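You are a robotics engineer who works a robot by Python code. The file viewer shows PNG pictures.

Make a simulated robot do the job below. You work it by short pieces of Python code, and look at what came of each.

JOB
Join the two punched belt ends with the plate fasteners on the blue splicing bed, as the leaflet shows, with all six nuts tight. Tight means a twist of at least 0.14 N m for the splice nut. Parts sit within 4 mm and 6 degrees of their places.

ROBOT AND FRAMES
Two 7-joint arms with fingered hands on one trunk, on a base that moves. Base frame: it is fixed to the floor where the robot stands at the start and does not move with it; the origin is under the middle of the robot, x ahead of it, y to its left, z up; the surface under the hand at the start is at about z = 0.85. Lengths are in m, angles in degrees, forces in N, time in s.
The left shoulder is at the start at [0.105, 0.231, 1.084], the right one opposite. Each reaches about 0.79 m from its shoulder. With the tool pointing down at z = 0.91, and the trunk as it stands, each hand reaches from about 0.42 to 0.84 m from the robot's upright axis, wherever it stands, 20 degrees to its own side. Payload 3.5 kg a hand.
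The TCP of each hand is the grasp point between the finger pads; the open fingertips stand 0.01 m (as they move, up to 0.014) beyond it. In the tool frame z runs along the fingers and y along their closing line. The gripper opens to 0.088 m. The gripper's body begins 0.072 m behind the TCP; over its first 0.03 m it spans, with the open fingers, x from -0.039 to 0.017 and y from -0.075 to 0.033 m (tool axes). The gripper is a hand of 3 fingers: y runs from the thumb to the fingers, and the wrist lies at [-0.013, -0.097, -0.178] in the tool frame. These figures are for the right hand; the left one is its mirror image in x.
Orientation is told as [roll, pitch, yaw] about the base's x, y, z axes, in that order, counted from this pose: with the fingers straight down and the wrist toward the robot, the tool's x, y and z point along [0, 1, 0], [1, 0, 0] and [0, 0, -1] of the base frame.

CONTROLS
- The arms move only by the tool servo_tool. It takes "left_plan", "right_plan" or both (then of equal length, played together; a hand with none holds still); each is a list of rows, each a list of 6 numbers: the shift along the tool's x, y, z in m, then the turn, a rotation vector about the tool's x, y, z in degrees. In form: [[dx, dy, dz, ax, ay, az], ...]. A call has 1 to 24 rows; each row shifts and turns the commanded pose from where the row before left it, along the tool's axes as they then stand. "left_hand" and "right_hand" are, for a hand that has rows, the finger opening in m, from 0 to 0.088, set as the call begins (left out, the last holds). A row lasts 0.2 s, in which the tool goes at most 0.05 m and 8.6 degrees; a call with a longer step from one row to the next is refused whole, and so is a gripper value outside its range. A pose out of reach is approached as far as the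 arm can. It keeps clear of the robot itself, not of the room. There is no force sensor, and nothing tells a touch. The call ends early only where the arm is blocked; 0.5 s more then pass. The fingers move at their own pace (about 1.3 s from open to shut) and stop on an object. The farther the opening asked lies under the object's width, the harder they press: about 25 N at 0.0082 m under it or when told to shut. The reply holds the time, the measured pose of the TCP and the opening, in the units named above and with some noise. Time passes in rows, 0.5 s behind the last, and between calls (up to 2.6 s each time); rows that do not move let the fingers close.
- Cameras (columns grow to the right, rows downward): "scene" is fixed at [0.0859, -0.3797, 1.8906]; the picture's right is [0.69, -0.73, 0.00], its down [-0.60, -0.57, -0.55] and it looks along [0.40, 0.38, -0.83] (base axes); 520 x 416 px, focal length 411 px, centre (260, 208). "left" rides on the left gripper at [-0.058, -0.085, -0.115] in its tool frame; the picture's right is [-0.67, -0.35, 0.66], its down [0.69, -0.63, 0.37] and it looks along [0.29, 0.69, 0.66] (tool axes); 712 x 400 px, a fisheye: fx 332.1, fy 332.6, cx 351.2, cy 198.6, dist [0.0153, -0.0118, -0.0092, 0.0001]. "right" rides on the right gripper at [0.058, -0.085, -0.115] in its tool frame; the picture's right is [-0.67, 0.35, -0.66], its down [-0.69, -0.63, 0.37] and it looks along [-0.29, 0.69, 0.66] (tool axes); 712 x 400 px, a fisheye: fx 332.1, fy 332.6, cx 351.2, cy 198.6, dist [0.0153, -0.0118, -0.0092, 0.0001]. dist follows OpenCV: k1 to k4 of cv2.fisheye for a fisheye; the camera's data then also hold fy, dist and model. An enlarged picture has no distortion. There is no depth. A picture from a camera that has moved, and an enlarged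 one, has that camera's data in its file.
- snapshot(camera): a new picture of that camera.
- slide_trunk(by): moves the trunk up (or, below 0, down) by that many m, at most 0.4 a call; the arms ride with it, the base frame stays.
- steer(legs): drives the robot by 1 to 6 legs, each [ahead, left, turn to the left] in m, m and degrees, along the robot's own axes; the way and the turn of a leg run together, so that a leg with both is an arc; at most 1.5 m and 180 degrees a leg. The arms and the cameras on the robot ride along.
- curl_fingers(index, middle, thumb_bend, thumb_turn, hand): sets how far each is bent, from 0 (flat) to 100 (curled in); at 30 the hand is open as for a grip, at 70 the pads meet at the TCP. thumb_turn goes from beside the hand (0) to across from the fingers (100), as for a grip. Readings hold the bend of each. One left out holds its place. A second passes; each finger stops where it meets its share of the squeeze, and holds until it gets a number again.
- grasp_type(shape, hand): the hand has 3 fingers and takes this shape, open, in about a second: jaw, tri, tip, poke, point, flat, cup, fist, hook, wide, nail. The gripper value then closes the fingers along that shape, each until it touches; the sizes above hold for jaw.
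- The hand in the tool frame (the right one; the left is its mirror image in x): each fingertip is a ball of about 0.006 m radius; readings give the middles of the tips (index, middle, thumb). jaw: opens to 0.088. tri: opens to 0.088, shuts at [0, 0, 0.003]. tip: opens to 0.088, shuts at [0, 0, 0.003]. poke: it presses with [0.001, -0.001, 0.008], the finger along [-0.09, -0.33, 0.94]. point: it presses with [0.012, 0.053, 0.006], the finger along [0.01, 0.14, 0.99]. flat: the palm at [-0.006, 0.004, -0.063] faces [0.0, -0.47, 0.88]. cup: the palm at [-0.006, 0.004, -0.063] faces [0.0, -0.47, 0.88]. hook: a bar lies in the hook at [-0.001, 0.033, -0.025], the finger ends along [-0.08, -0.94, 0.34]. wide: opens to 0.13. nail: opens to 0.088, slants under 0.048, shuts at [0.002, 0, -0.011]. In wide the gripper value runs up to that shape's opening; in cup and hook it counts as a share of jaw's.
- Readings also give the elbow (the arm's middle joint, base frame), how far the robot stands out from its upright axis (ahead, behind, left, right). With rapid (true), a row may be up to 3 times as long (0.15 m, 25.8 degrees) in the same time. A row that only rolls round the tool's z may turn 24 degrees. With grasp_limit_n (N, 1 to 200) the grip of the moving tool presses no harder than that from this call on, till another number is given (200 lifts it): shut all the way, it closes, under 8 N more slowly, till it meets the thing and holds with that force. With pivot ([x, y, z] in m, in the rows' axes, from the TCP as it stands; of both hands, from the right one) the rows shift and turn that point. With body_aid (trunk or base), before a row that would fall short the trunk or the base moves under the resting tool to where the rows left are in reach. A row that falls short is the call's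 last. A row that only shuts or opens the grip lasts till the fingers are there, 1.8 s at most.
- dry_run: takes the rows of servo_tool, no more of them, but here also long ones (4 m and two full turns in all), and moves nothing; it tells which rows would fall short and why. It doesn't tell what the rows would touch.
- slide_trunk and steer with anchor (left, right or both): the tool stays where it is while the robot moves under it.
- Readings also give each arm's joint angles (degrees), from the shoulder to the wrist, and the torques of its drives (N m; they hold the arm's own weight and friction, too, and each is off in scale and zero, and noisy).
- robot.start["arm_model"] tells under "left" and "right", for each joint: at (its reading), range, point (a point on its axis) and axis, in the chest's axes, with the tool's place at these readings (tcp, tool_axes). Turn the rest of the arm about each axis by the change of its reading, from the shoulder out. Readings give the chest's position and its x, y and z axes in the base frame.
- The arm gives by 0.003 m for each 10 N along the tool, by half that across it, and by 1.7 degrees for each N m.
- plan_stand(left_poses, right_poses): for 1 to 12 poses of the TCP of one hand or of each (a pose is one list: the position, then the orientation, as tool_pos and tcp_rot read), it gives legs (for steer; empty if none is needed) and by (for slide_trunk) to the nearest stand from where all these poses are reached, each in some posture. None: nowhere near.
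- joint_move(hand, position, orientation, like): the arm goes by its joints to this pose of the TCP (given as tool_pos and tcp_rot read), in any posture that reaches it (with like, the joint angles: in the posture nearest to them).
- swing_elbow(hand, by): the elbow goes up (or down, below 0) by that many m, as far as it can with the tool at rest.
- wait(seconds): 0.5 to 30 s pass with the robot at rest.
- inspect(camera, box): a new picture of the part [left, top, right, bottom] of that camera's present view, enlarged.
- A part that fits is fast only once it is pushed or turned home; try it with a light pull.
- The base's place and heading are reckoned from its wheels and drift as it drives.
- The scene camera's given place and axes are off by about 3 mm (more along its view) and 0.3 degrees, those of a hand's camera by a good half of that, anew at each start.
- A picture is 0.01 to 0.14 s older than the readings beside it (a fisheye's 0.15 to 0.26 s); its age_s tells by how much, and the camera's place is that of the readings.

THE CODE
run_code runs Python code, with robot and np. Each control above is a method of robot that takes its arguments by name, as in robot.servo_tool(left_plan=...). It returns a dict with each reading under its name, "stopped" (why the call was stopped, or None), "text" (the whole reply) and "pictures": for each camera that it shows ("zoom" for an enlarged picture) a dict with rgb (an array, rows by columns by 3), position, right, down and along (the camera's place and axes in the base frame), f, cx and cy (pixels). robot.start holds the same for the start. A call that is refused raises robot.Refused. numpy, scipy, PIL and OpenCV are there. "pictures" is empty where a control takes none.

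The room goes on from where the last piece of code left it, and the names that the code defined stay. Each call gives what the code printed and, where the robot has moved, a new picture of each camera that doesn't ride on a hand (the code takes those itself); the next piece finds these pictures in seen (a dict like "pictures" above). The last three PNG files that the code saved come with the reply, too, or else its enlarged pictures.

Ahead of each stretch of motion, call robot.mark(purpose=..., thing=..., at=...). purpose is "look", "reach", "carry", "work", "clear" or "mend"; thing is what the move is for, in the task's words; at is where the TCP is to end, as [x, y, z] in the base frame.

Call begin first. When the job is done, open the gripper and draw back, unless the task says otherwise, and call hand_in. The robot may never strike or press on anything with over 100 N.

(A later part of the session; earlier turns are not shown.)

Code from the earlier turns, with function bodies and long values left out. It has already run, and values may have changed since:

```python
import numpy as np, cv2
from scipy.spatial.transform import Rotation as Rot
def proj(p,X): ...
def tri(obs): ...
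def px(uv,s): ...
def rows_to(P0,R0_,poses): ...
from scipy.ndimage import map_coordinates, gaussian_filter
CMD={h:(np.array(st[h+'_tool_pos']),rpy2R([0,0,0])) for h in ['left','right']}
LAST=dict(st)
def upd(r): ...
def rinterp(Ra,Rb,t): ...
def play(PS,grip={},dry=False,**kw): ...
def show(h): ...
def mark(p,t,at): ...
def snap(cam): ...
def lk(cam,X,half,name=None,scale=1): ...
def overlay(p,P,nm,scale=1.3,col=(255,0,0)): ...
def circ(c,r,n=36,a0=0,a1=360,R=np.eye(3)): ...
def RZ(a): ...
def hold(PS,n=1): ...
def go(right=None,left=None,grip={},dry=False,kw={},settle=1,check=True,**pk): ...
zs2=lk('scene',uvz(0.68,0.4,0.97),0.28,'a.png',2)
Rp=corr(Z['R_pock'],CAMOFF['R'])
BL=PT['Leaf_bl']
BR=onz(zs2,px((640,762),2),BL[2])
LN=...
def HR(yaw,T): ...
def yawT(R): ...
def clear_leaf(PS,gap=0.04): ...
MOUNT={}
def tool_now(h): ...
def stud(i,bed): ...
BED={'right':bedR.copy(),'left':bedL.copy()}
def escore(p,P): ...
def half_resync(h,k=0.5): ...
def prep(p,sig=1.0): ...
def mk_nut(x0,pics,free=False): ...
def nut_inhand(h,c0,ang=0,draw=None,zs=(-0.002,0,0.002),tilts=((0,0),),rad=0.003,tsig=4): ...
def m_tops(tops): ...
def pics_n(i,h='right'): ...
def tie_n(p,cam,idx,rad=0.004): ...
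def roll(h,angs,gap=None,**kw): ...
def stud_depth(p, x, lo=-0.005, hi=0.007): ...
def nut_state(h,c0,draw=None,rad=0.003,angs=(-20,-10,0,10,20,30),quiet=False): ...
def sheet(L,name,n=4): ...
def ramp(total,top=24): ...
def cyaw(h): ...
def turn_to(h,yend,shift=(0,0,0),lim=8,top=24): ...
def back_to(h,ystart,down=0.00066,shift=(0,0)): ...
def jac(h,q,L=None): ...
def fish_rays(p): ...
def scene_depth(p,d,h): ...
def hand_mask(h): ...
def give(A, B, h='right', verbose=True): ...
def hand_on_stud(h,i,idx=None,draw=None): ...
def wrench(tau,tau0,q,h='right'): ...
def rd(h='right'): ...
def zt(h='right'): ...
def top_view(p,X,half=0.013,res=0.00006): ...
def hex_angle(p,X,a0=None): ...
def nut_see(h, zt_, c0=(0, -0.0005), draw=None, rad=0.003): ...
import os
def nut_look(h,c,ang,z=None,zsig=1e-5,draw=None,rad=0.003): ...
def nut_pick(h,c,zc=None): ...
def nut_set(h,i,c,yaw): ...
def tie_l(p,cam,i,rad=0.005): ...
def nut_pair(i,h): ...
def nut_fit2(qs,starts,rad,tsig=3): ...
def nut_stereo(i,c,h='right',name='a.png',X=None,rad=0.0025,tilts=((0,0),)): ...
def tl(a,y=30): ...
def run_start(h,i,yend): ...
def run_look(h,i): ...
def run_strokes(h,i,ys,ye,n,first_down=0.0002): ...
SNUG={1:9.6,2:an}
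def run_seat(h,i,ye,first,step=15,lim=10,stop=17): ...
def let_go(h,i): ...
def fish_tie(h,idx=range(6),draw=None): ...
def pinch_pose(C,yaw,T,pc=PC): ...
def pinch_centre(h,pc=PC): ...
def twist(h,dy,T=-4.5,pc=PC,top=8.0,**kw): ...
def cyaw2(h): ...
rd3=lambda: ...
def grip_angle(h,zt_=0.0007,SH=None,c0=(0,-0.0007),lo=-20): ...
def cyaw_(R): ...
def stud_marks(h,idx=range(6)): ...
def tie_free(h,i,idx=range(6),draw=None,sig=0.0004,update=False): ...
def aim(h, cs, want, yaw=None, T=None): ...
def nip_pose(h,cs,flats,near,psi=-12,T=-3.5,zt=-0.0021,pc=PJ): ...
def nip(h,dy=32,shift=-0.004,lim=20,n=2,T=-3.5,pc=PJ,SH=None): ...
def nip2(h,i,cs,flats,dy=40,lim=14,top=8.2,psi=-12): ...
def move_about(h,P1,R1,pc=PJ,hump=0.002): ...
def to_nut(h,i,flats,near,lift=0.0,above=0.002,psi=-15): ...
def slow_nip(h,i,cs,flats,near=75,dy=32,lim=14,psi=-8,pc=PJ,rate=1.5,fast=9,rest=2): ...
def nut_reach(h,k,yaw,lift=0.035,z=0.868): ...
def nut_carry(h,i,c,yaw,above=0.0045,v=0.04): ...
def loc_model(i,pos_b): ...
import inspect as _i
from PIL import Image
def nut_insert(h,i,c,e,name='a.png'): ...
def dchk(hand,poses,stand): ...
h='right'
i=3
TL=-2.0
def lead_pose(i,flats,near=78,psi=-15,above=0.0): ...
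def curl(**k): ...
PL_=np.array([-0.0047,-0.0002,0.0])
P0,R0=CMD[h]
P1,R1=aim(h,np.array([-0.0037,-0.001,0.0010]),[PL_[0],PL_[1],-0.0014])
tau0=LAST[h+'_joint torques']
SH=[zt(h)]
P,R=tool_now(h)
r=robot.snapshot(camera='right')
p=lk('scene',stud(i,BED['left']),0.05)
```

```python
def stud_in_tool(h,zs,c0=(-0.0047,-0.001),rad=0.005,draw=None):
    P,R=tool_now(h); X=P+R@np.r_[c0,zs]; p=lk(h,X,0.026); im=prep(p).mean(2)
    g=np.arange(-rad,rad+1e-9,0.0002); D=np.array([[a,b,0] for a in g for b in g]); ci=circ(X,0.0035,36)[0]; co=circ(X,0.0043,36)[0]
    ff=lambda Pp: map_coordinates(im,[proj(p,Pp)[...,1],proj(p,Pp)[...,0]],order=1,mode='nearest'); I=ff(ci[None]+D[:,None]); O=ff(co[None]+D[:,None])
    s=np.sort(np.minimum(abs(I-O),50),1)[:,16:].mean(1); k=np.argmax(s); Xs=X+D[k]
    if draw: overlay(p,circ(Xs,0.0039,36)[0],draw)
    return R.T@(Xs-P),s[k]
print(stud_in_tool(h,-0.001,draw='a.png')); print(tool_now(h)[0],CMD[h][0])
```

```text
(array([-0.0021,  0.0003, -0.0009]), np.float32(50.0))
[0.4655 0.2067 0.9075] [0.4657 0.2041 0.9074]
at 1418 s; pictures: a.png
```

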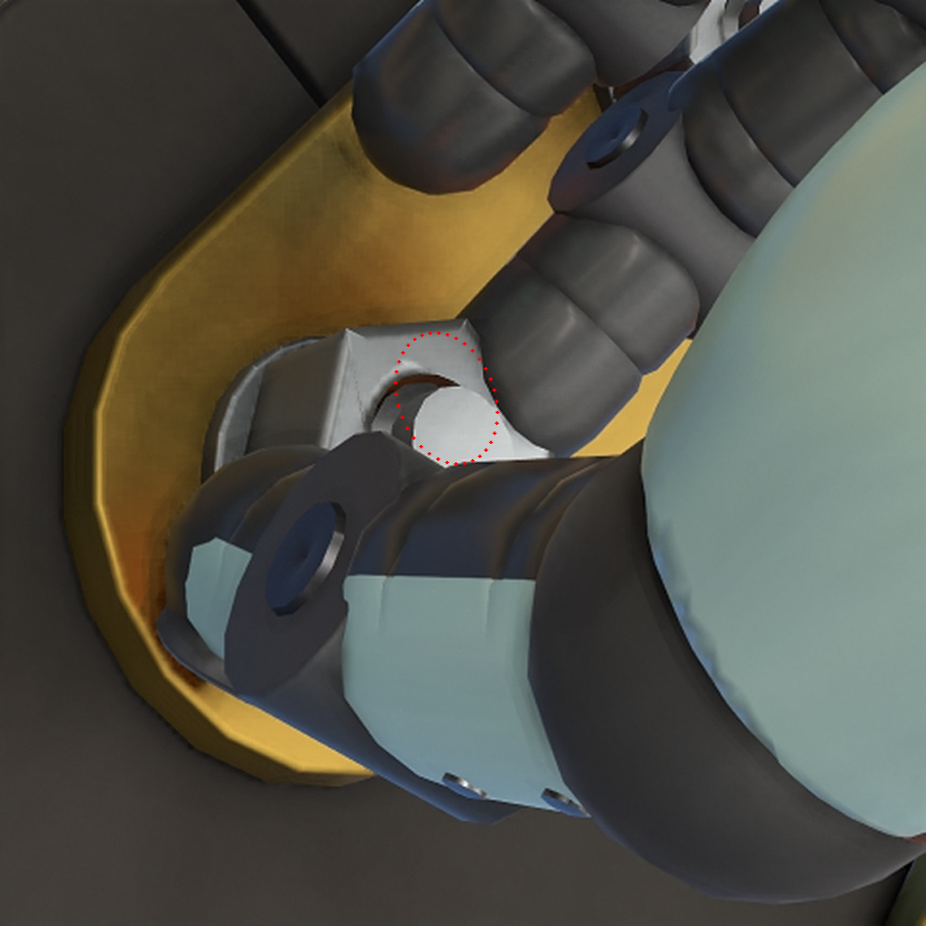

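```python
def ang_closed(h,c0,guess,span=22,draw=None):
    # angle of the nut against the hand, from the side of it that the fingers leave free
    P,R=tool_now(h); X=P+R@np.array(c0); p=lk(h,X,0.026); y=yawT(R)[0]; g=np.arange(-0.002,0.0021,0.00025); D=np.array([[a,b,0] for a in g for b in g]); res=[]
    for a in np.arange(guess-span,guess+span+0.1,1.0):
        cn=[X+RZ(y+a+30+60*k)@[0.009815,0,0] for k in range(6)]; pts=[]
        for k in range(6):
            for t in np.linspace(0.1,0.9,9): pts.append(cn[k]+(cn[(k+1)%6]-cn[k])*t)
            for z in np.linspace(0.001,0.007,5): pts.append(cn[k]-[0,0,z])
        pts=np.array(pts); t=(pts-X)@R; keep=(t[:,0]>0.001)&(t[:,1]>-0.0035)&((t[:,2]<0.0008)|(t[:,0]>0.005)&(t[:,1]<0.006)); pts=pts[keep]
        s=escore(p,pts[None]+D[:,None]); k=np.argmax(s); res.append((s[k],a,D[k],pts))
    s,a,d,pts=max(res,key=lambda r:r[0]); print('   yaw %.1f rel %.0f flats %.1f score %.1f, nut at'%(y,a,(y+a)%60,s),((R.T@(X+d-P))*1000).round(1))
    if draw is not None:
        overlay(p,pts+d,'/tmp/_t.png',0.9); draw.append(cv2.resize(np.array(Image.open('/tmp/_t.png').convert('RGB'))[80:560,80:560],(400,400))); os.remove('/tmp/_t.png')
    return a
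SH=[]; a=ang_closed(h,[-0.0044,-0.0005,0.001],-15,draw=SH)
curl(middle=68.5,thumb_bend=68.5)
def slow_twist(dy,rate=1.5,rest=2):
    C=pinch_centre(h,PL_); y0=cyaw2(h); n=int(np.ceil(dy/rate))
    play({h:[pinch_pose(C,y0-dy*min(1,(k+1)/n),TL,PL_) for k in range(n+rest)]}); rd3()
slow_twist(15)
a=ang_closed(h,[-0.0044,-0.0005,0.001],-8,draw=SH); sheet(SH,'a.png')
w=wrench(LAST[h+'_joint torques'],tau0,LAST[h+'_joint angles'],h)
```

```text
yaw 82.9 rel -15 flats 7.9 score 9.5, nut at [-4.6 -2.2  0.9]
  t 1418.7 [0.1, -2.0, 82.9] [11.69, 4.19, 5.19, -1.78, -0.21, 0.16, -0.01] [57.0, 64.0, 69.0, 100.0] [[6.3, 21.5, 3.0], [-11.6, 10.9, 4.5], [-1.4, -12.6, 3.6]]
  t 1421.1 [0.2, -2.0, 68.1] [12.16, 5.45, 4.95, -2.89, -0.64, 0.03, -0.03] [57.0, 64.0, 68.0, 100.0] [[6.3, 21.5, 3.0], [-11.6, 10.9, 4.5], [-1.8, -13.3, 3.4]]
   yaw 68.0 rel -5 flats 3.0 score 10.2, nut at [-4.9 -2.4  0.9]
from the joints: force [-4.7 -2.1  1.2] moment [-0.06 -0.08  0.15]
at 1421 s; pictures: scene, a.png
```

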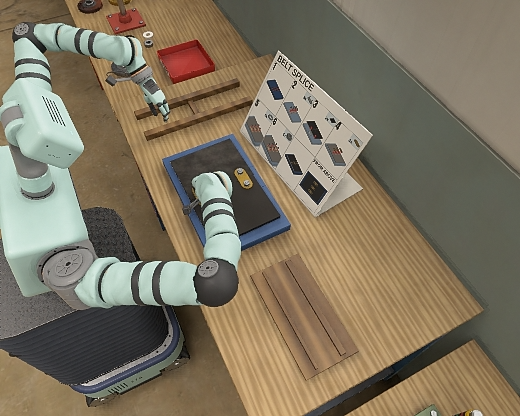

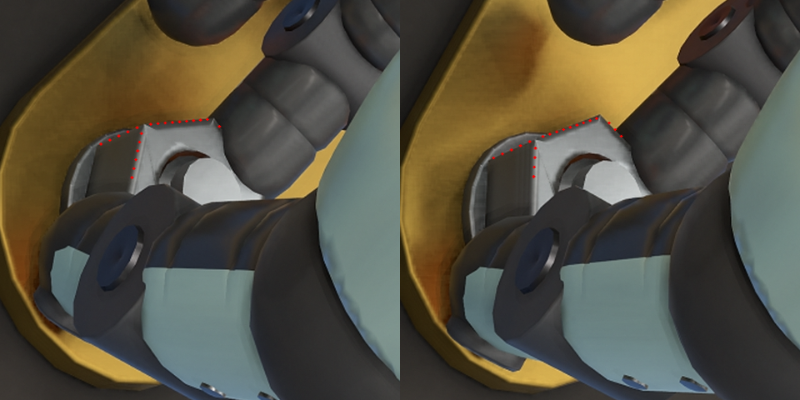

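```python
SH=[]
for k in range(2):
    slow_twist(6)
    a=ang_closed(h,[-0.0047,-0.0018,0.001],a+3,span=12,draw=SH)
    w=wrench(LAST[h+'_joint torques'],tau0,LAST[h+'_joint angles'],h)
    if a>3 or LAST[h+'_fingertips'][1][1]<0.009: break
sheet(SH,'a.png')
```

```text
t 1423.4 [0.1, -2.1, 61.9] [11.38, 3.78, 4.43, -1.25, -0.02, -0.15, 0.08] [57.0, 64.0, 68.0, 100.0] [[6.3, 21.5, 3.0], [-11.6, 10.9, 4.5], [-2.8, -12.7, 3.9]]
   yaw 61.9 rel 0 flats 1.9 score 10.4, nut at [-4.2 -2.4  1. ]
from the joints: force [-1.1 -1.   2.7] moment [-0.   -0.02  0.11]
  t 1425.5 [0.1, -1.9, 55.9] [10.89, 1.66, 4.65, 0.21, 0.38, 0.29, 0.13] [57.0, 66.0, 68.0, 100.0] [[6.3, 21.5, 3.0], [-11.4, 9.1, 4.4], [-1.7, -12.1, 3.4]]
   yaw 55.9 rel 7 flats 2.9 score 9.0, nut at [-2.9 -0.9  1. ]
from the joints: force [2.  2.7 5. ] moment [ 0.01 -0.03  0.04]
at 1426 s; pictures: scene, a.png
```

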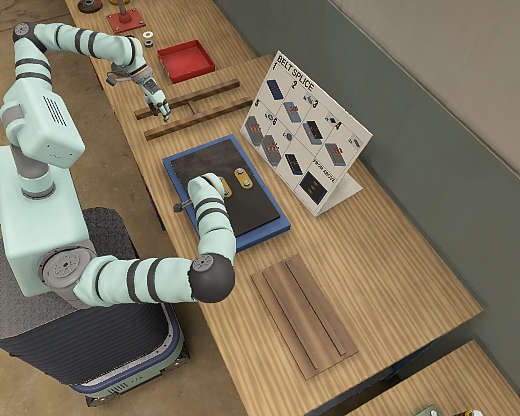

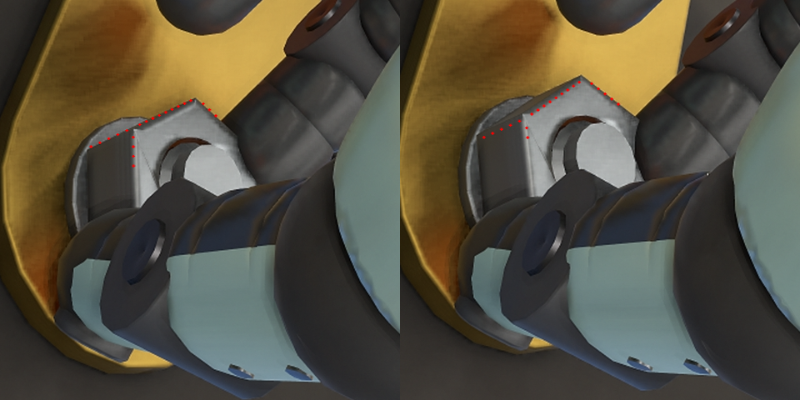

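```python
def levers(c,a):
    f=np.array(LAST['right_fingertips'])*1000; c=np.array(c)*1000; s,co=np.sin(np.radians(a)),np.cos(np.radians(a))
    m=f[1]-c; t=f[2]-c; print('   levers middle %.1f thumb %.1f; off the flats %.1f %.1f'%(-m[0]*co+m[1]*s, t[0]*co-t[1]*s, m[1]*co+m[0]*s-8.5, -t[1]*co-t[0]*s-8.5))
src=_i.getsource(ang_closed).replace("    return a\n","    AC[:]=R.T@(X+d-P); levers(AC,a); return a\n"); AC=np.zeros(3); exec(src)
curl(middle=59,thumb_bend=59)
SH=[]; c_,a,dz,an=nut_see(h,0.001,c0=(-0.0035,-0.001),draw=SH); sheet(SH,'a.png'); SNUG[i]=an; show(h)
```

```text
t 1426.6 [0.2, -1.9, 55.9] [11.51, 2.83, 5.08, -0.87, 0.04, 0.29, 0.07] [57.0, 59.0, 58.0, 100.0] [[6.3, 21.5, 3.0], [-9.4, 17.8, 4.0], [0.2, -19.7, 2.6]]
t 1426.6 yaw 55.8 nut in tool [-3.5 -0.8  1. ] flats at 2.6 (rel 6.7, q 7.3) stud over nut 2.2 (87) (12, 92, 0.34)
right t 1426.6 [0.467, 0.2054, 0.9075] [0.2, -1.9, 55.9] gap 0.0263 err [-1.4 -0.  -0.9] [0.04 0.38 0.05]
at 1427 s; pictures: scene, a.png
```

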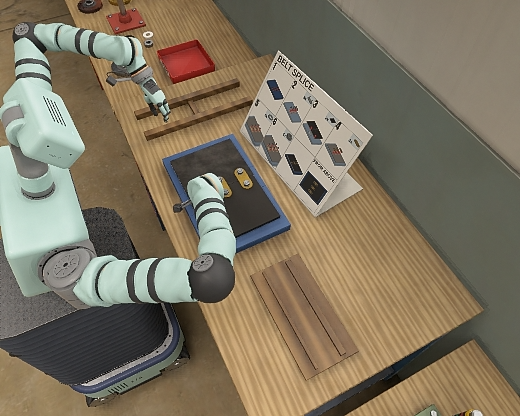

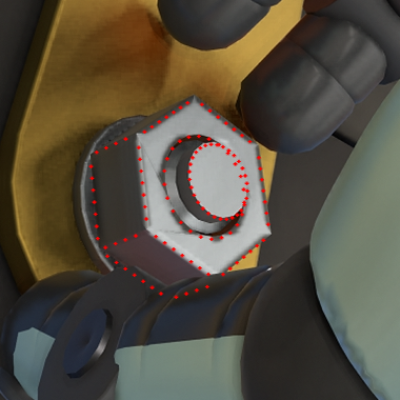

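```python
try: cs=tie_free(h,i)
except Exception as ex: print(ex)
p=snap(h); Image.fromarray(p['rgb']).resize((1424,800)).save('a.png')
```

```text
studs [(3, 25, 32)] res 0.0 plates [[-0.0, -0.0, -0.0], [0.0, 0.0, 0.0], [0.0, 0.0, 0.0]] sd z 2.5 -> stud top in tool [-3.6 -0.2 -0.7] bed z 0.8792
at 1427 s; pictures: a.png
```

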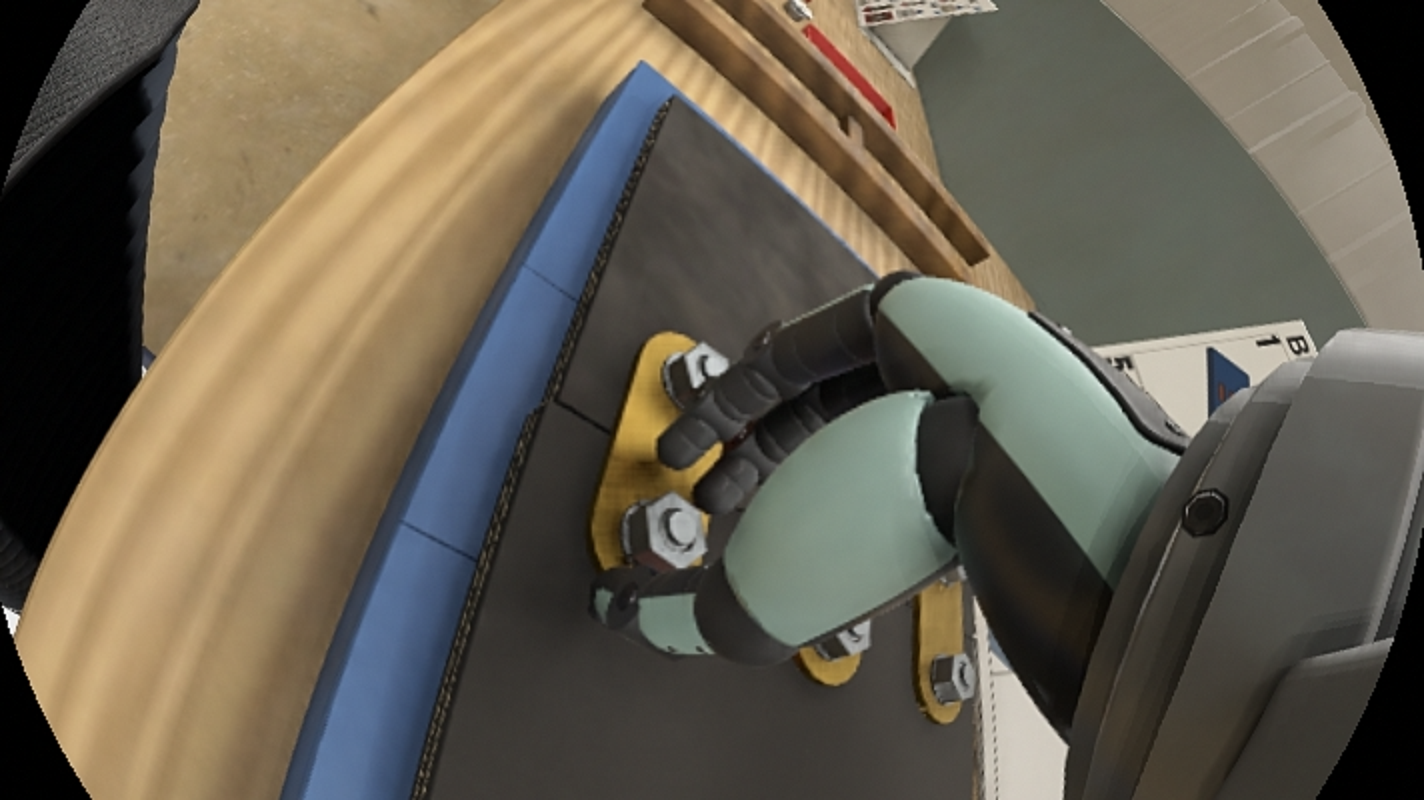

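```python
PL_=np.array([-0.0063,-0.0008,0.0])
yw=2.6+12+60
P1,R1=aim(h,np.array([-0.0036,-0.0005,-0.0008]),[PL_[0],PL_[1],-0.0011],yw,TL); mark('work','splice nut',P1)
play(hold({h:move_about(h,P1,R1,pc=PL_,hump=0.0007)},1)); rd3(); tau0=LAST[h+'_joint torques']
SH=[]; a=ang_closed(h,[PL_[0],PL_[1],0.001],-12,span=8,draw=SH)
curl(middle=69,thumb_bend=69)
a=ang_closed(h,AC.copy(),-12,span=12,draw=SH); sheet(SH,'a.png')
w=wrench(LAST[h+'_joint torques'],tau0,LAST[h+'_joint angles'],h)
```

```text
t 1427.6 [0.1, -2.1, 74.5] [12.03, 4.07, 5.31, -0.48, 0.11, 0.34, 0.07] [57.0, 59.0, 59.0, 100.0] [[6.3, 21.5, 3.0], [-9.4, 17.8, 4.0], [-0.1, -19.2, 2.3]]
   yaw 74.6 rel -19 flats 55.6 score 10.1, nut at [-5.9 -2.2  1. ]
   levers middle -3.2 thumb -0.0; off the flats 11.6 9.5
  t 1428.8 [0.0, -2.2, 74.4] [9.97, 3.01, 4.31, -0.13, 0.13, 0.1, 0.06] [57.0, 62.0, 68.0, 100.0] [[6.3, 21.5, 3.0], [-9.7, 11.9, 5.2], [0.0, -9.6, 3.1]]
   yaw 74.6 rel -19 flats 55.6 score 9.5, nut at [-5.9 -2.2  1. ]
   levers middle -1.0 thumb 3.2; off the flats 6.1 0.4
from the joints: force [0.2 1.1 4.5] moment [-0.04  0.09 -0.06]
at 1429 s; pictures: scene, a.png
```

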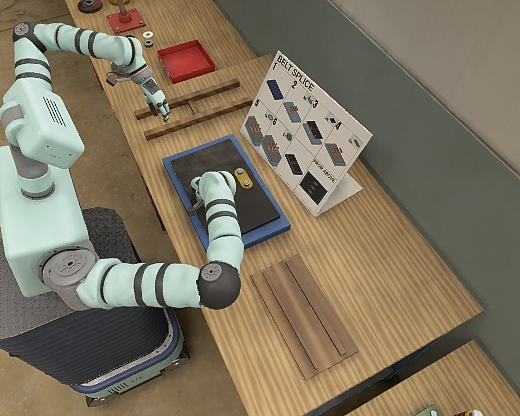

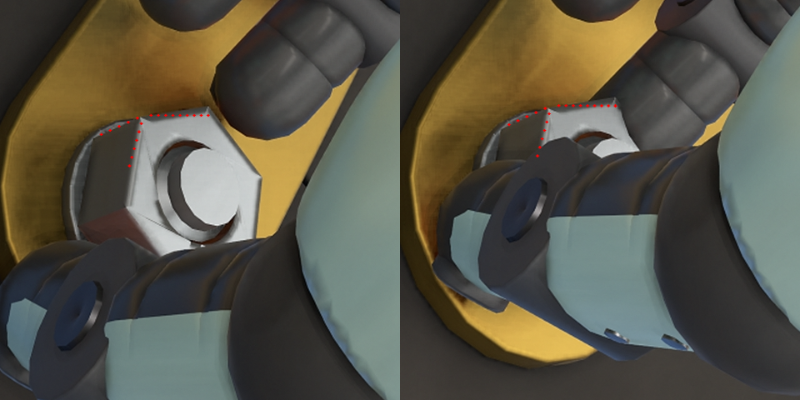

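```python
show(h); B=snap(h); tau=LAST[h+'_joint torques']; qj=LAST[h+'_joint angles']
curl(middle=59,thumb_bend=59); show(h)
y=give(snap(h),B,h); w=wrench(tau,LAST[h+'_joint torques'],qj,h)
SH=[]; c_,a,dz,an=nut_see(h,0.0012,c0=(-0.006,-0.001),draw=SH); sheet(SH,'a.png')
p=lk('left',stud(i,BED['left'])+RZ(-20)@[0,0.015,-0.008],0.022); Image.fromarray(p['rgb']).save('b.png')
```

```text
right t 1428.8 [0.4636, 0.2053, 0.908] [0.0, -2.2, 74.4] gap 0.0166 err [-0.7 -0.5 -0.4] [ 0.23  0.04 -0.05]
  t 1430.1 [0.1, -2.0, 74.4] [12.36, 3.56, 5.45, -0.59, 0.16, 0.26, 0.06] [57.0, 60.0, 58.0, 100.0] [[6.3, 21.5, 3.0], [-9.0, 17.3, 3.7], [-0.1, -20.0, 1.9]]
right t 1430.1 [0.4633, 0.2051, 0.9078] [0.1, -2.0, 74.4] gap 0.0255 err [-1.6  0.  -1.2] [ 0.12  0.19 -0.13]
give: shift mm [-0.02 -0.11 -1.44] turn deg [-0.099 -0.143 -0.062] -> twist 0.04 N m (sd 0.003 deg)
from the joints: force [0.4 0.6 4.8] moment [-0.15  0.02  0.01]
t 1430.1 yaw 74.5 nut in tool [-5.9 -0.8  1.2] flats at 3.3 (rel -11.1, q 8.2) stud over nut 2.4 (121) (24, 92, 0.17)
at 1430 s; pictures: scene, a.png, b.png
```

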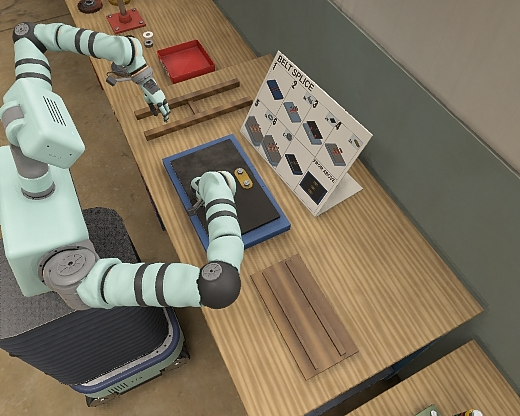

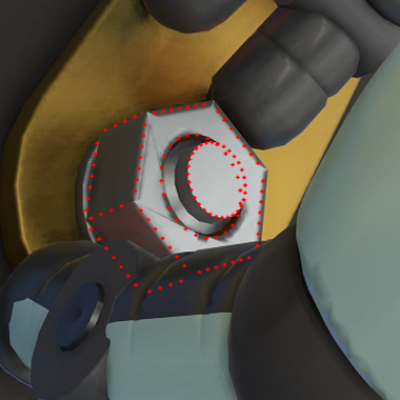

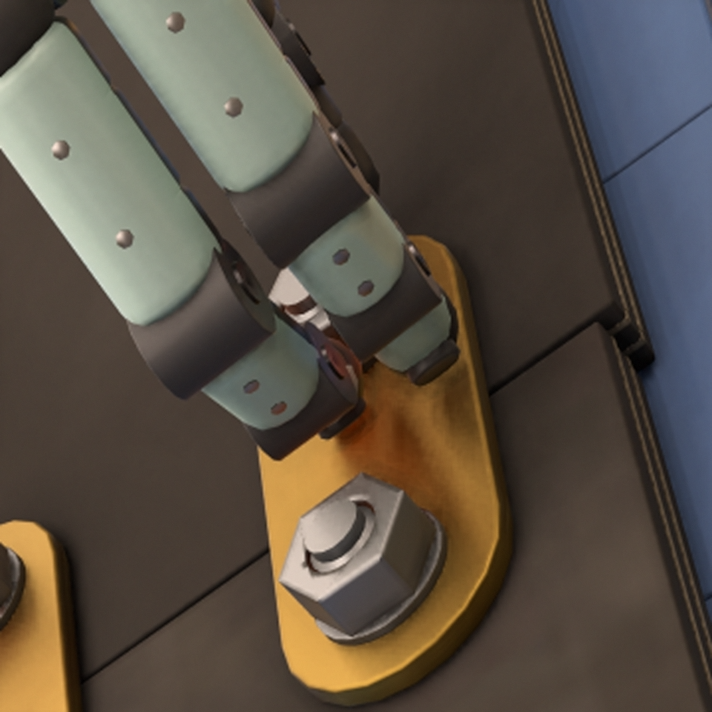

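```python
import types
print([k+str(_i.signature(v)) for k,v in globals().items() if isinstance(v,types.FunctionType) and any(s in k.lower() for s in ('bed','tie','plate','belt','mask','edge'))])
p=snap(h); Image.fromarray(p['rgb']).resize((1424,800)).save('a.png')
```

```text
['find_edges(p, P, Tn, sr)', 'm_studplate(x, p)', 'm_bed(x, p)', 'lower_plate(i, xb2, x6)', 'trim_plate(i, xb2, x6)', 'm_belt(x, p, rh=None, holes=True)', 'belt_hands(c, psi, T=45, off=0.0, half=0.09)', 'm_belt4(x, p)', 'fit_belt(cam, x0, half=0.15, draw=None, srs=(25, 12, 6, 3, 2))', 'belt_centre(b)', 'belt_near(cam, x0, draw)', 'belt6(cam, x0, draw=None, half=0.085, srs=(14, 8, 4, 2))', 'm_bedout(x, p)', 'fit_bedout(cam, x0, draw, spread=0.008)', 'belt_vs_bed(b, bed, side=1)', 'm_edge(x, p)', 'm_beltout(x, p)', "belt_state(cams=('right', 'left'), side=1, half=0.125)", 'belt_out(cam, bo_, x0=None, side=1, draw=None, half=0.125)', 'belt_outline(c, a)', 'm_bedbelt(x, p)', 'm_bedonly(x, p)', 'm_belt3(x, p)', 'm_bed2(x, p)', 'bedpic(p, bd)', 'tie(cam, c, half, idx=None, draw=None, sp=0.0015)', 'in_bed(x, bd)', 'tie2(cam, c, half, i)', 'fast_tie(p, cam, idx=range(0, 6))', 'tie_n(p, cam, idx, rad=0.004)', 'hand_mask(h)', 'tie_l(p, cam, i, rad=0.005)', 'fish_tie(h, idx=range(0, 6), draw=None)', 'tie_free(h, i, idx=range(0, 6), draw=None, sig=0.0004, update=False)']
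at 1430 s; pictures: a.png
```

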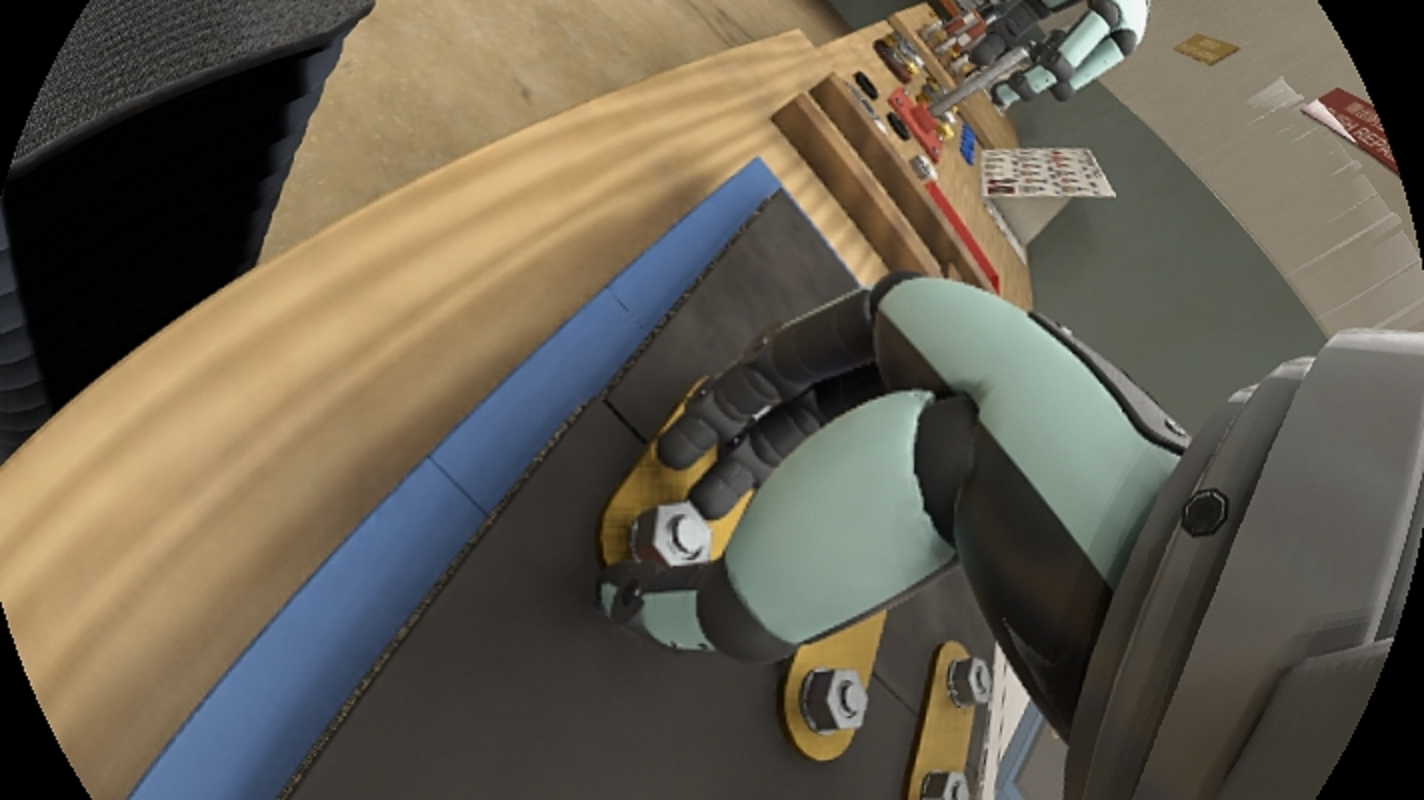

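```python
try: cs=tie_free(h,i,draw='a.png')
except Exception as ex: print(ex)
```

```text
studs [(3, 21, 28)] res 0.0 plates [[-0.0, -0.0, -0.0], [0.0, 0.0, 0.0], [0.0, 0.0, 0.0]] sd z 2.5 -> stud top in tool [-6.  -0.5 -1. ] bed z 0.8789
at 1430 s; pictures: a.png
```

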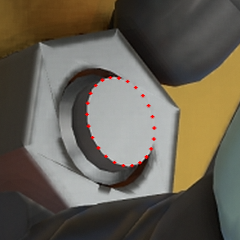

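```python
def hand_mask2(h):
    m=hand_mask(h).astype(np.uint8); poly=np.array([(262,345),(385,345),(410,325),(478,295),(492,335),(515,385),(515,400),(262,400)])
    if h=='left': poly[:,0]=703-poly[:,0]
    cv2.fillPoly(m,[poly.astype(np.int32)],1); return m>0
exec(_i.getsource(stud_marks).replace('hand_mask(h)','hand_mask2(h)').replace('22<uv[1]<378','22<uv[1]<384').replace('np.linalg.norm(t[:2])<0.008','np.linalg.norm(t[:2])<0.012'))
cs=tie_free(h,i,draw='a.png')
```

```text
studs [(2, 18, 28), (3, 20, 28), (4, 21, 29)] res 0.1 plates [[0.1, -0.2, 0.2], [-0.1, -0.2, -0.1], [-0.1, 0.3, 0.1]] sd z 0.6 -> stud top in tool [-5.6 -1.1 -1.7] bed z 0.8797
at 1430 s; pictures: a.png
```

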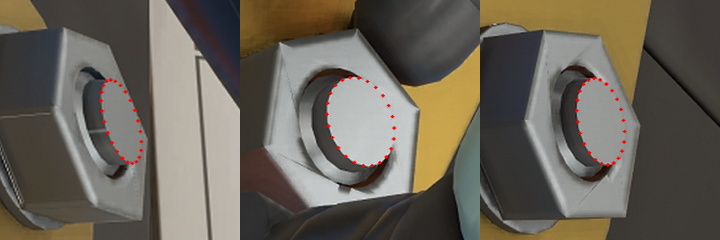

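```python
TL=-3.5; PL_=np.array([-0.0063,-0.0006,0.0])
P1,R1=aim(h,cs,[PL_[0],PL_[1],-0.0008],cyaw2(h),TL); mark('work','splice nut',P1)
play(hold({h:[(P1,R1)]},1)); rd3(); tau0=LAST[h+'_joint torques']; A0=snap(h)
curl(middle=67,thumb_bend=67); SH=[zt(h)]
w=wrench(LAST[h+'_joint torques'],tau0,LAST[h+'_joint angles'],h)
try: cs=tie_free(h,i,idx=(1,2,4,5)); levers(cs,-11)
except Exception as ex: print(ex)
sheet(SH,'a.png')
```

```text
t 1430.9 [0.0, -3.4, 74.4] [11.72, 3.55, 5.45, -1.01, 0.2, 0.25, 0.03] [57.0, 59.0, 58.0, 100.0] [[6.3, 21.5, 3.0], [-9.1, 18.3, 3.0], [-0.1, -18.9, 1.9]]
  t 1432.0 [-0.1, -3.4, 74.5] [10.5, 4.24, 4.21, -0.47, -0.03, -0.28, 0.04] [57.0, 63.0, 67.0, 100.0] [[6.3, 21.5, 3.0], [-9.1, 12.1, 6.1], [0.1, -11.3, 3.6]]
from the joints: force [ 1.4 -2.8  1.9] moment [-0.03 -0.11  0.1 ]
studs [(2, 22, 26), (4, 25, 28)] res 0.1 plates [[0.0, -0.0, -0.0], [0.1, -0.3, 0.2], [-0.1, 0.3, 0.2]] sd z 0.9 -> stud top in tool [-5.1 -1.1  0.9] bed z 0.88
   levers middle 1.4 thumb 3.2; off the flats 5.3 2.5
at 1432 s; pictures: scene, a.png
```

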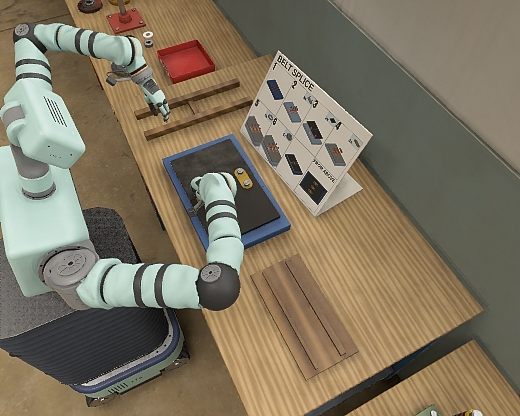

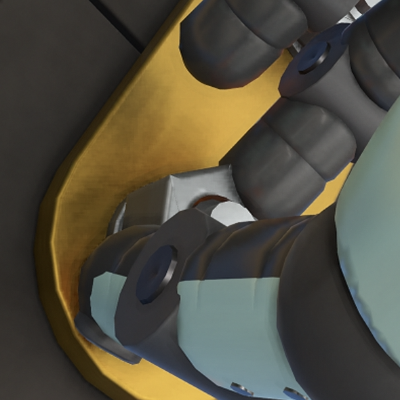

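```python
pm=np.array([-0.009,0.012,0.005]); C=CMD[h][0]+CMD[h][1]@pm; TL=-6.0; R1=HR(cyaw2(h),TL)
play({h:[(C-R1@pm+[0,0,0.0004],R1)]})
curl(middle=69,thumb_bend=69); SH=[zt(h)]
w=wrench(LAST[h+'_joint torques'],tau0,LAST[h+'_joint angles'],h)
f=np.array(LAST[h+'_fingertips'])
if f[1,1]-f[2,1]>0.021:
    PL_=np.array([-0.0058,-0.0003,0.003]); slow_twist(12,rate=2); SH.append(zt(h))
    w=wrench(LAST[h+'_joint torques'],tau0,LAST[h+'_joint angles'],h)
try: cs=tie_free(h,i,idx=(1,2,4,5)); levers(cs,-3)
except Exception as ex: print(ex)
sheet(SH,'a.png')
```

```text
t 1433.5 [-0.1, -5.9, 74.6] [11.44, 2.68, 5.78, -0.8, 0.15, 0.91, 0.05] [57.0, 61.0, 71.0, 100.0] [[6.3, 21.5, 3.0], [-11.1, 15.0, 5.3], [0.3, -8.2, 3.1]]
from the joints: force [-1.   3.9  2.3] moment [-0.08 -0.11  0.12]
  t 1435.6 [0.4, -5.9, 62.9] [11.52, 4.41, 5.21, -3.18, -0.66, 0.3, -0.08] [57.0, 64.0, 78.0, 100.0] [[6.3, 21.5, 3.0], [-10.4, 12.5, 2.9], [3.3, -2.5, -0.2]]
from the joints: force [-5.4  1.7  2.8] moment [ 0.02 -0.11  0.14]
studs [(4, 21, 28), (5, 14, 24)] res 0.2 plates [[0.0, 0.0, -0.0], [0.1, -0.5, 0.2], [-0.1, 0.5, -0.2]] sd z 1.0 -> stud top in tool [-9.6  1.7  2.4] bed z 0.878
   levers middle 0.2 thumb 12.7; off the flats 2.3 -3.6
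at 1436 s; pictures: scene, a.png
```

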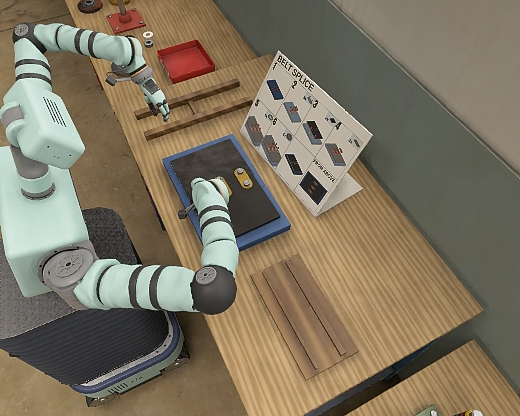

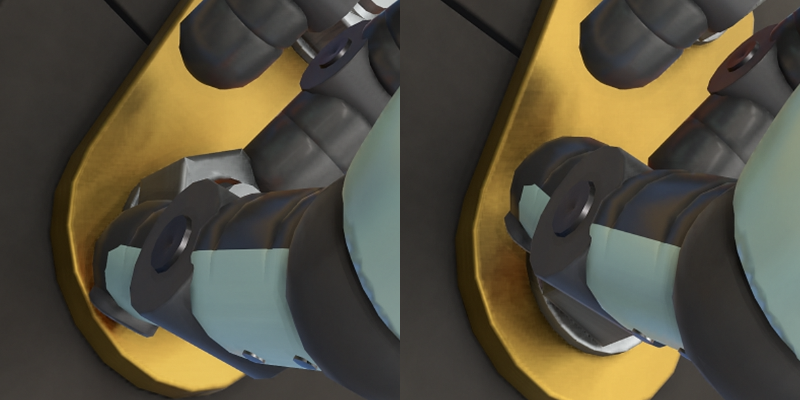

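```python
mark('mend','splice nut',CMD[h][0]+[0,0,0.01])
P0,R0=CMD[h]; R1=HR(cyaw2(h),-2)
play({h:[(P0+R0@[0.002,0,0]+[0,0,0.005],rinterp(R0,R1,0.5)),(P0+R0@[0.002,0,0]+[0,0,0.011],R1)]})
curl(middle=57,thumb_bend=57); show(h)
SH=[]; cs=tie_free(h,i); c_,a,dz,an=nut_see(h,cs[2]+0.0022,c0=cs[:2],draw=SH); sheet(SH,'a.png')
```

```text
t 1437.4 [0.1, -2.1, 62.8] [11.23, 2.93, 5.2, -1.07, 0.09, 0.29, 0.05] [57.0, 57.0, 56.0, 100.0] [[6.3, 21.5, 3.0], [-9.3, 20.9, 3.8], [0.1, -23.0, 2.7]]
right t 1437.4 [0.4615, 0.2075, 0.9196] [0.1, -2.1, 62.8] gap 0.0284 err [-0.6  0.   0.4] [0.22 0.02 0.22]
studs [(2, 21, 24), (3, 24, 29), (4, 24, 30), (5, 22, 28)] res 0.2 plates [[-0.0, -0.3, -0.1], [0.0, -0.2, 0.0], [0.0, 0.6, -1.5]] sd z 0.4 -> stud top in tool [-9.3 -0.2 11.5] bed z 0.8798
t 1437.4 yaw 62.8 nut in tool [-8.9  0.1 13.7] flats at 2.8 (rel 0.0, q 9.2) stud over nut 1.6 (4) (25, 92, 0.17)
at 1437 s; pictures: scene, a.png
```

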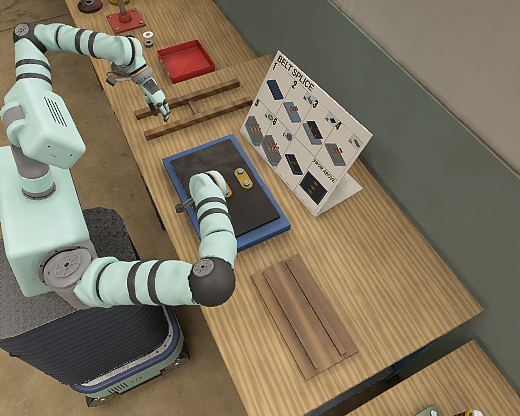

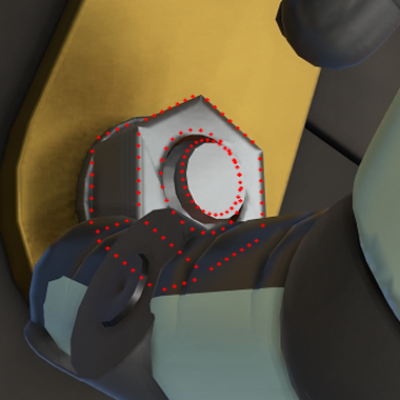

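```python
PCT=np.array([0.0003,-0.0005,0.0024]); DEEP=0.0039
def TR(yaw,th,T=0): return HR(yaw,T)@Rot.from_rotvec([0,np.radians(th),0]).as_matrix()
def tyaw(R): return float(np.degrees(np.arctan2(R[1,1],R[0,1])))
def tpose(i,yaw,th,above=0.0):
    R=TR(yaw,th); S=stud(i,np.r_[BED['right'][:3],-20.2]); return S+[0,0,above-DEEP]-R@PCT,R
print(TR(0,40).round(2))
for th in (40,-40):
  for k in range(6):
    out=[]
    for ys in ([60,40,20,0,-20,-40,-60] if th>0 else [120,100,80,60,40,20,0]):
        ps=[(CMD[h][0]+[0,0,0.03],CMD[h][1]),tpose(k,ys,th,0.03),tpose(k,ys,th)]
        t=robot.dry_run(right_plan=rows_to(*CMD[h],ps))['text']; out.append((ys,'short' not in t))
    print(th,k,[y for y,ok in out if ok])
```

```text
[[ 0.    1.    0.  ]
 [ 0.77  0.    0.64]
 [ 0.64  0.   -0.77]]
40 0 [60, 40, 20, 0, -20, -40, -60]
40 1 [60, 40, 20, 0, -20, -40, -60]
40 2 [40, 20, 0, -20, -40, -60]
40 3 [60, 40, 20, 0, -20, -40, -60]
40 4 [60, 40, 20, 0, -20, -40, -60]
40 5 [60, 40, 20, 0, -20, -40, -60]
-40 0 [120, 100, 80, 60, 40, 20, 0]
-40 1 [120, 100, 80, 60, 40, 20, 0]
-40 2 [120, 100, 80, 60, 40, 20, 0]
-40 3 [120, 100, 80, 60, 40, 20, 0]
-40 4 [120, 100, 80, 60, 40, 20, 0]
-40 5 [120, 100, 80, 60, 40, 20, 0]
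at 1437 s; pictures: scene
```

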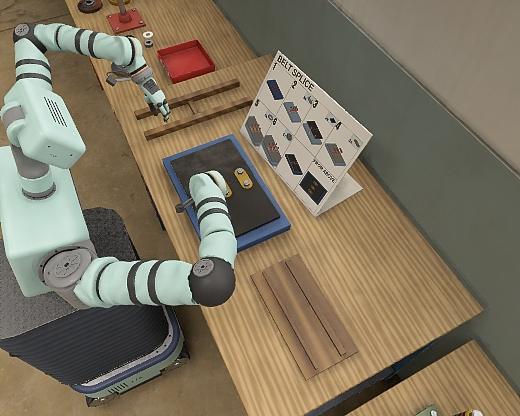

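```python
base=snap(h); Mk=hand_mask2(h)
def cam_at(P,R):
    p=dict(base); Rc=R@MOUNT['right'][1]; p['position']=P+R@MOUNT['right'][0]; p['right']=Rc[:,0]; p['down']=Rc[:,1]; p['along']=Rc[:,2]; return p
for k in range(6):
    s=''
    for ys in (62,40,20,0,-20,-40):
        P,R=tpose(k,ys,40); p=cam_at(P,R); vis=[]
        for j in range(6):
            uv=proj(p,stud(j,BED[h]))
            if j!=k and 30<uv[0]<682 and 22<uv[1]<384 and Mk[int(uv[1]),int(uv[0])]: vis.append(j)
        s+=' %d:%s(%.2f)'%(ys,vis,clear_leaf({h:[(P,R)]})[h])
    print(k,s)
```

```text
0  62:[3](8.44) 40:[3](8.44) 20:[3](8.44) 0:[3](8.43) -20:[2](8.43) -40:[1, 2, 5](8.44)
1  62:[0, 3, 4](8.48) 40:[0, 3, 4](8.47) 20:[0, 4](8.47) 0:[0, 4](8.47) -20:[](8.47) -40:[2](8.47)
2  62:[0, 1, 3, 4, 5](8.51) 40:[0, 1, 3, 4, 5](8.51) 20:[0, 1, 5](8.50) 0:[1, 5](8.50) -20:[](8.50) -40:[](8.50)
3  62:[](8.44) 40:[0](8.44) 20:[0](8.43) 0:[0, 1, 2](8.43) -20:[0, 1, 2, 5](8.43) -40:[0, 1, 2, 4, 5](8.43)
4  62:[0, 3](8.47) 40:[0, 1, 3](8.47) 20:[0, 1, 3](8.46) 0:[0, 1, 2, 3](8.46) -20:[0, 1, 2](8.46) -40:[1, 2, 5](8.46)
5  62:[0, 1, 3, 4](8.51) 40:[0, 1, 2, 3, 4](8.50) 20:[0, 1, 2, 3, 4](8.50) 0:[0, 1, 2, 4](8.50) -20:[1, 2](8.50) -40:[2](8.50)
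at 1437 s; pictures: none, as the robot has not moved
```

```python
import linecache
try:
    TL,e_=tri([(zs2,px((476,12),2)),(Rp,px((853,207),1.5))]); print(TL,e_,BL,BR,LN,(TL-BL)@LN)
except Exception as ex: print('no',ex)
for k in (1,2,5):
    print(k,[(ys,clear_leaf({h:[tpose(k,ys,40)]})[h]) for ys in (62,40,20,0,-20,-40,-60)])
```

```text
[0.9221 0.3221 1.1145] [np.float64(0.0008491165254631565), np.float64(0.0008491165254630558)] [0.7761 0.3558 0.856 ] [ 0.6836 -0.0498  0.856 ] [-0.8434  0.1924  0.5017] 3.3142939794123197e-15
1 [(62, 0.106), (40, 0.138), (20, 0.136), (0, 0.14), (-20, 0.15), (-40, 0.161), (-60, 0.165)]
2 [(62, 0.045), (40, 0.077), (20, 0.075), (0, 0.08), (-20, 0.089), (-40, 0.096), (-60, 0.1)]
5 [(62, 0.051), (40, 0.083), (20, 0.082), (0, 0.086), (-20, 0.095), (-40, 0.102), (-60, 0.106)]
at 1437 s; pictures: none, as the robot has not moved
```

```python
TH=40; i=3
half_resync(h); P0,R0=CMD[h]; P1,R1=tpose(i,2.8,TH,0.006); mark('reach','splice nut',P1-[0,0,0.006])
play({h:[(P0+[0,0,0.008],rinterp(R0,R1,0.06)),(P0+[0,0,0.02],rinterp(R0,R1,0.16))]})
upd(robot.grasp_type(shape='tip',hand=h)); rd3()
go(right=[(P1+[0,0,0.02],R1),(P1,R1)],v=0.012,v0=0.006,v1=0.003,acc=0.006,blend=0.008,settle=2,grip={h:0.028},kw=dict(grasp_limit_n=18)); rd3()
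def tlook(i,draw):
    cs=tie_free(h,i); P,R=tool_now(h); cn=cs+R.T@[0,0,-0.0022]
    c_,a,dz,an=nut_see(h,cn[2],c0=cn[:2],draw=draw)
    e=R@(cs-PCT)-[0,0,DEEP]; eh=RZ(-tyaw(R))@e; print('   to go: along y %.1f, along x %.1f, up %.1f'%(eh[0]*1000,eh[1]*1000,eh[2]*1000)); return cs,an,e
SH=[]; cs,an,e=tlook(i,SH); sheet(SH,'a.png')
p=lk('left',stud(i,BED['left']),0.035); Image.fromarray(p['rgb']).save('b.png')
```

```text
t 1439.2 [6.2, -4.5, 53.3] [10.87, 2.61, 5.08, -1.34, 0.1, 0.3, 0.03] [31.0, 91.0, 33.0, 97.0] [[-0.4, 48.3, 1.3], [-8.5, -3.6, -36.7], [-0.4, -48.8, 2.5]]
right t 1441.8 [0.4712, 0.2011, 0.9113] [39.9, -0.1, 2.3] gap 0.0272 err [ 1.7 -1.9  0.9] [ 0.02 -0.05 -0.43]
  t 1441.8 [39.9, -0.1, 2.3] [10.8, 3.33, 4.88, -0.27, -0.05, 0.28, -0.02] [57.0, 93.0, 58.0, 100.0] [[-0.2, 20.0, 3.4], [-7.1, -2.5, -39.7], [0.7, -21.3, 2.3]]
studs [(0, 20, 34), (1, 14, 29), (2, 17, 28), (3, 18, 44)] res 0.3 plates [[-0.1, -0.3, -2.0], [0.1, -0.3, -0.2], [0.0, 0.6, -0.1]] sd z 0.3 -> stud top in tool [-0.8 -1.4  4.8] bed z 0.8807
t 1441.8 yaw 2.4 nut in tool [-1.9 -1.4  6.7] flats at 3.0 (rel 0.6, q 8.3) stud over nut 1.8 (77) (23, 92, 0.24)
   to go: along y -0.9, along x 0.7, up -6.4
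at 1442 s; pictures: scene, a.png, b.png
```

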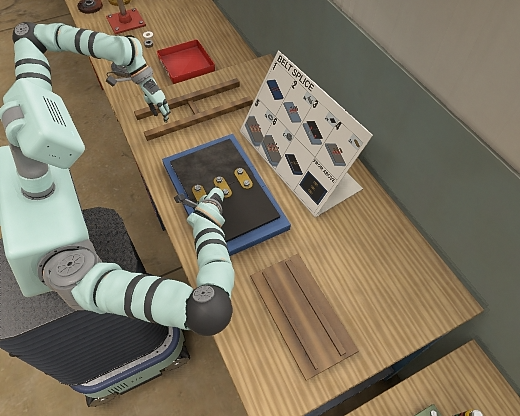

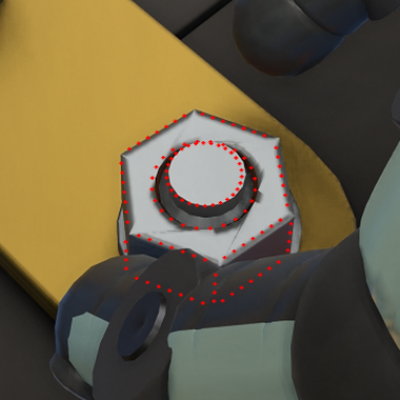

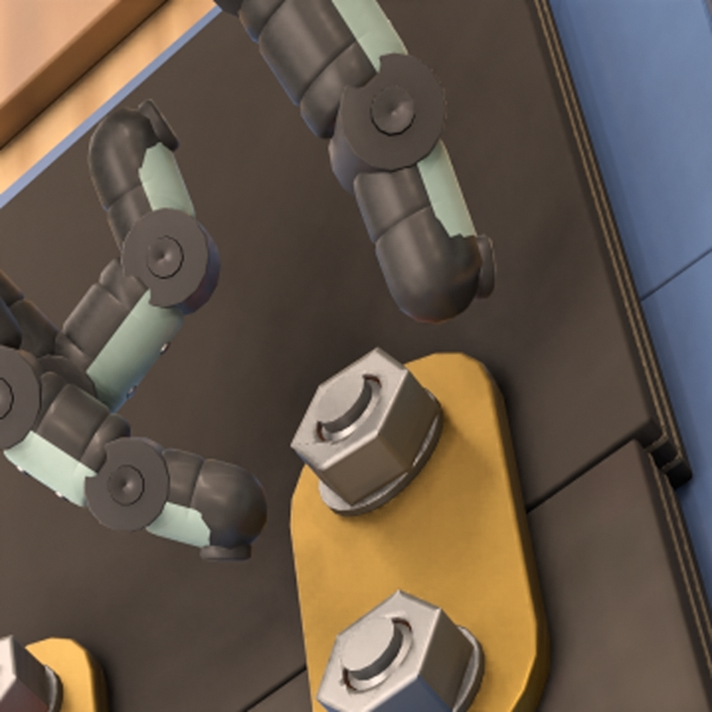

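```python
def tmove(e,n=2,yaw=None,settle=2):
    P0,R0=CMD[h]; C=P0+R0@PCT; y0=tyaw(R0); y1=y0 if yaw is None else yaw; seq=[]
    for k in range(1,n+1):
        R=R0 if yaw is None else RZ((y1-y0)*k/n)@R0; a=min(1,k/max(1,n-1)); seq.append((C+e*[a,a,k/n]-R@PCT,R))
    play(hold({h:seq},settle))
def side(i,half=0.022):
    p=lk('left',stud(i,BED['left'])-[0,0,0.003],half); return cv2.resize(p['rgb'],(400,400))
mark('work','splice nut',CMD[h][0]+e); tmove(e,3); rd3()
SH=[]; cs,an,e=tlook(i,SH); SH.append(side(i)); sheet(SH,'a.png')
```

```text
t 1442.9 [39.9, 0.1, 2.6] [10.28, 3.53, 5.0, -0.01, -0.09, 0.22, 0.01] [57.0, 93.0, 58.0, 100.0] [[-0.2, 20.0, 3.4], [-7.1, -2.5, -39.7], [0.7, -21.3, 2.3]]
studs [(0, 12, 33), (1, 11, 27), (2, 13, 25), (3, 15, 43)] res 0.3 plates [[-0.2, -0.3, -1.9], [0.1, -0.2, -0.2], [0.1, 0.6, -0.1]] sd z 0.3 -> stud top in tool [ 2.3  0.2 -0.4] bed z 0.8814
t 1442.9 yaw 2.4 nut in tool [ 1.  -0.1  1.4] flats at 3.0 (rel 0.6, q 9.1) stud over nut 2.3 (121) (22, 92, 0.16)
   to go: along y 0.6, along x -0.3, up -0.4
at 1443 s; pictures: scene, a.png
```

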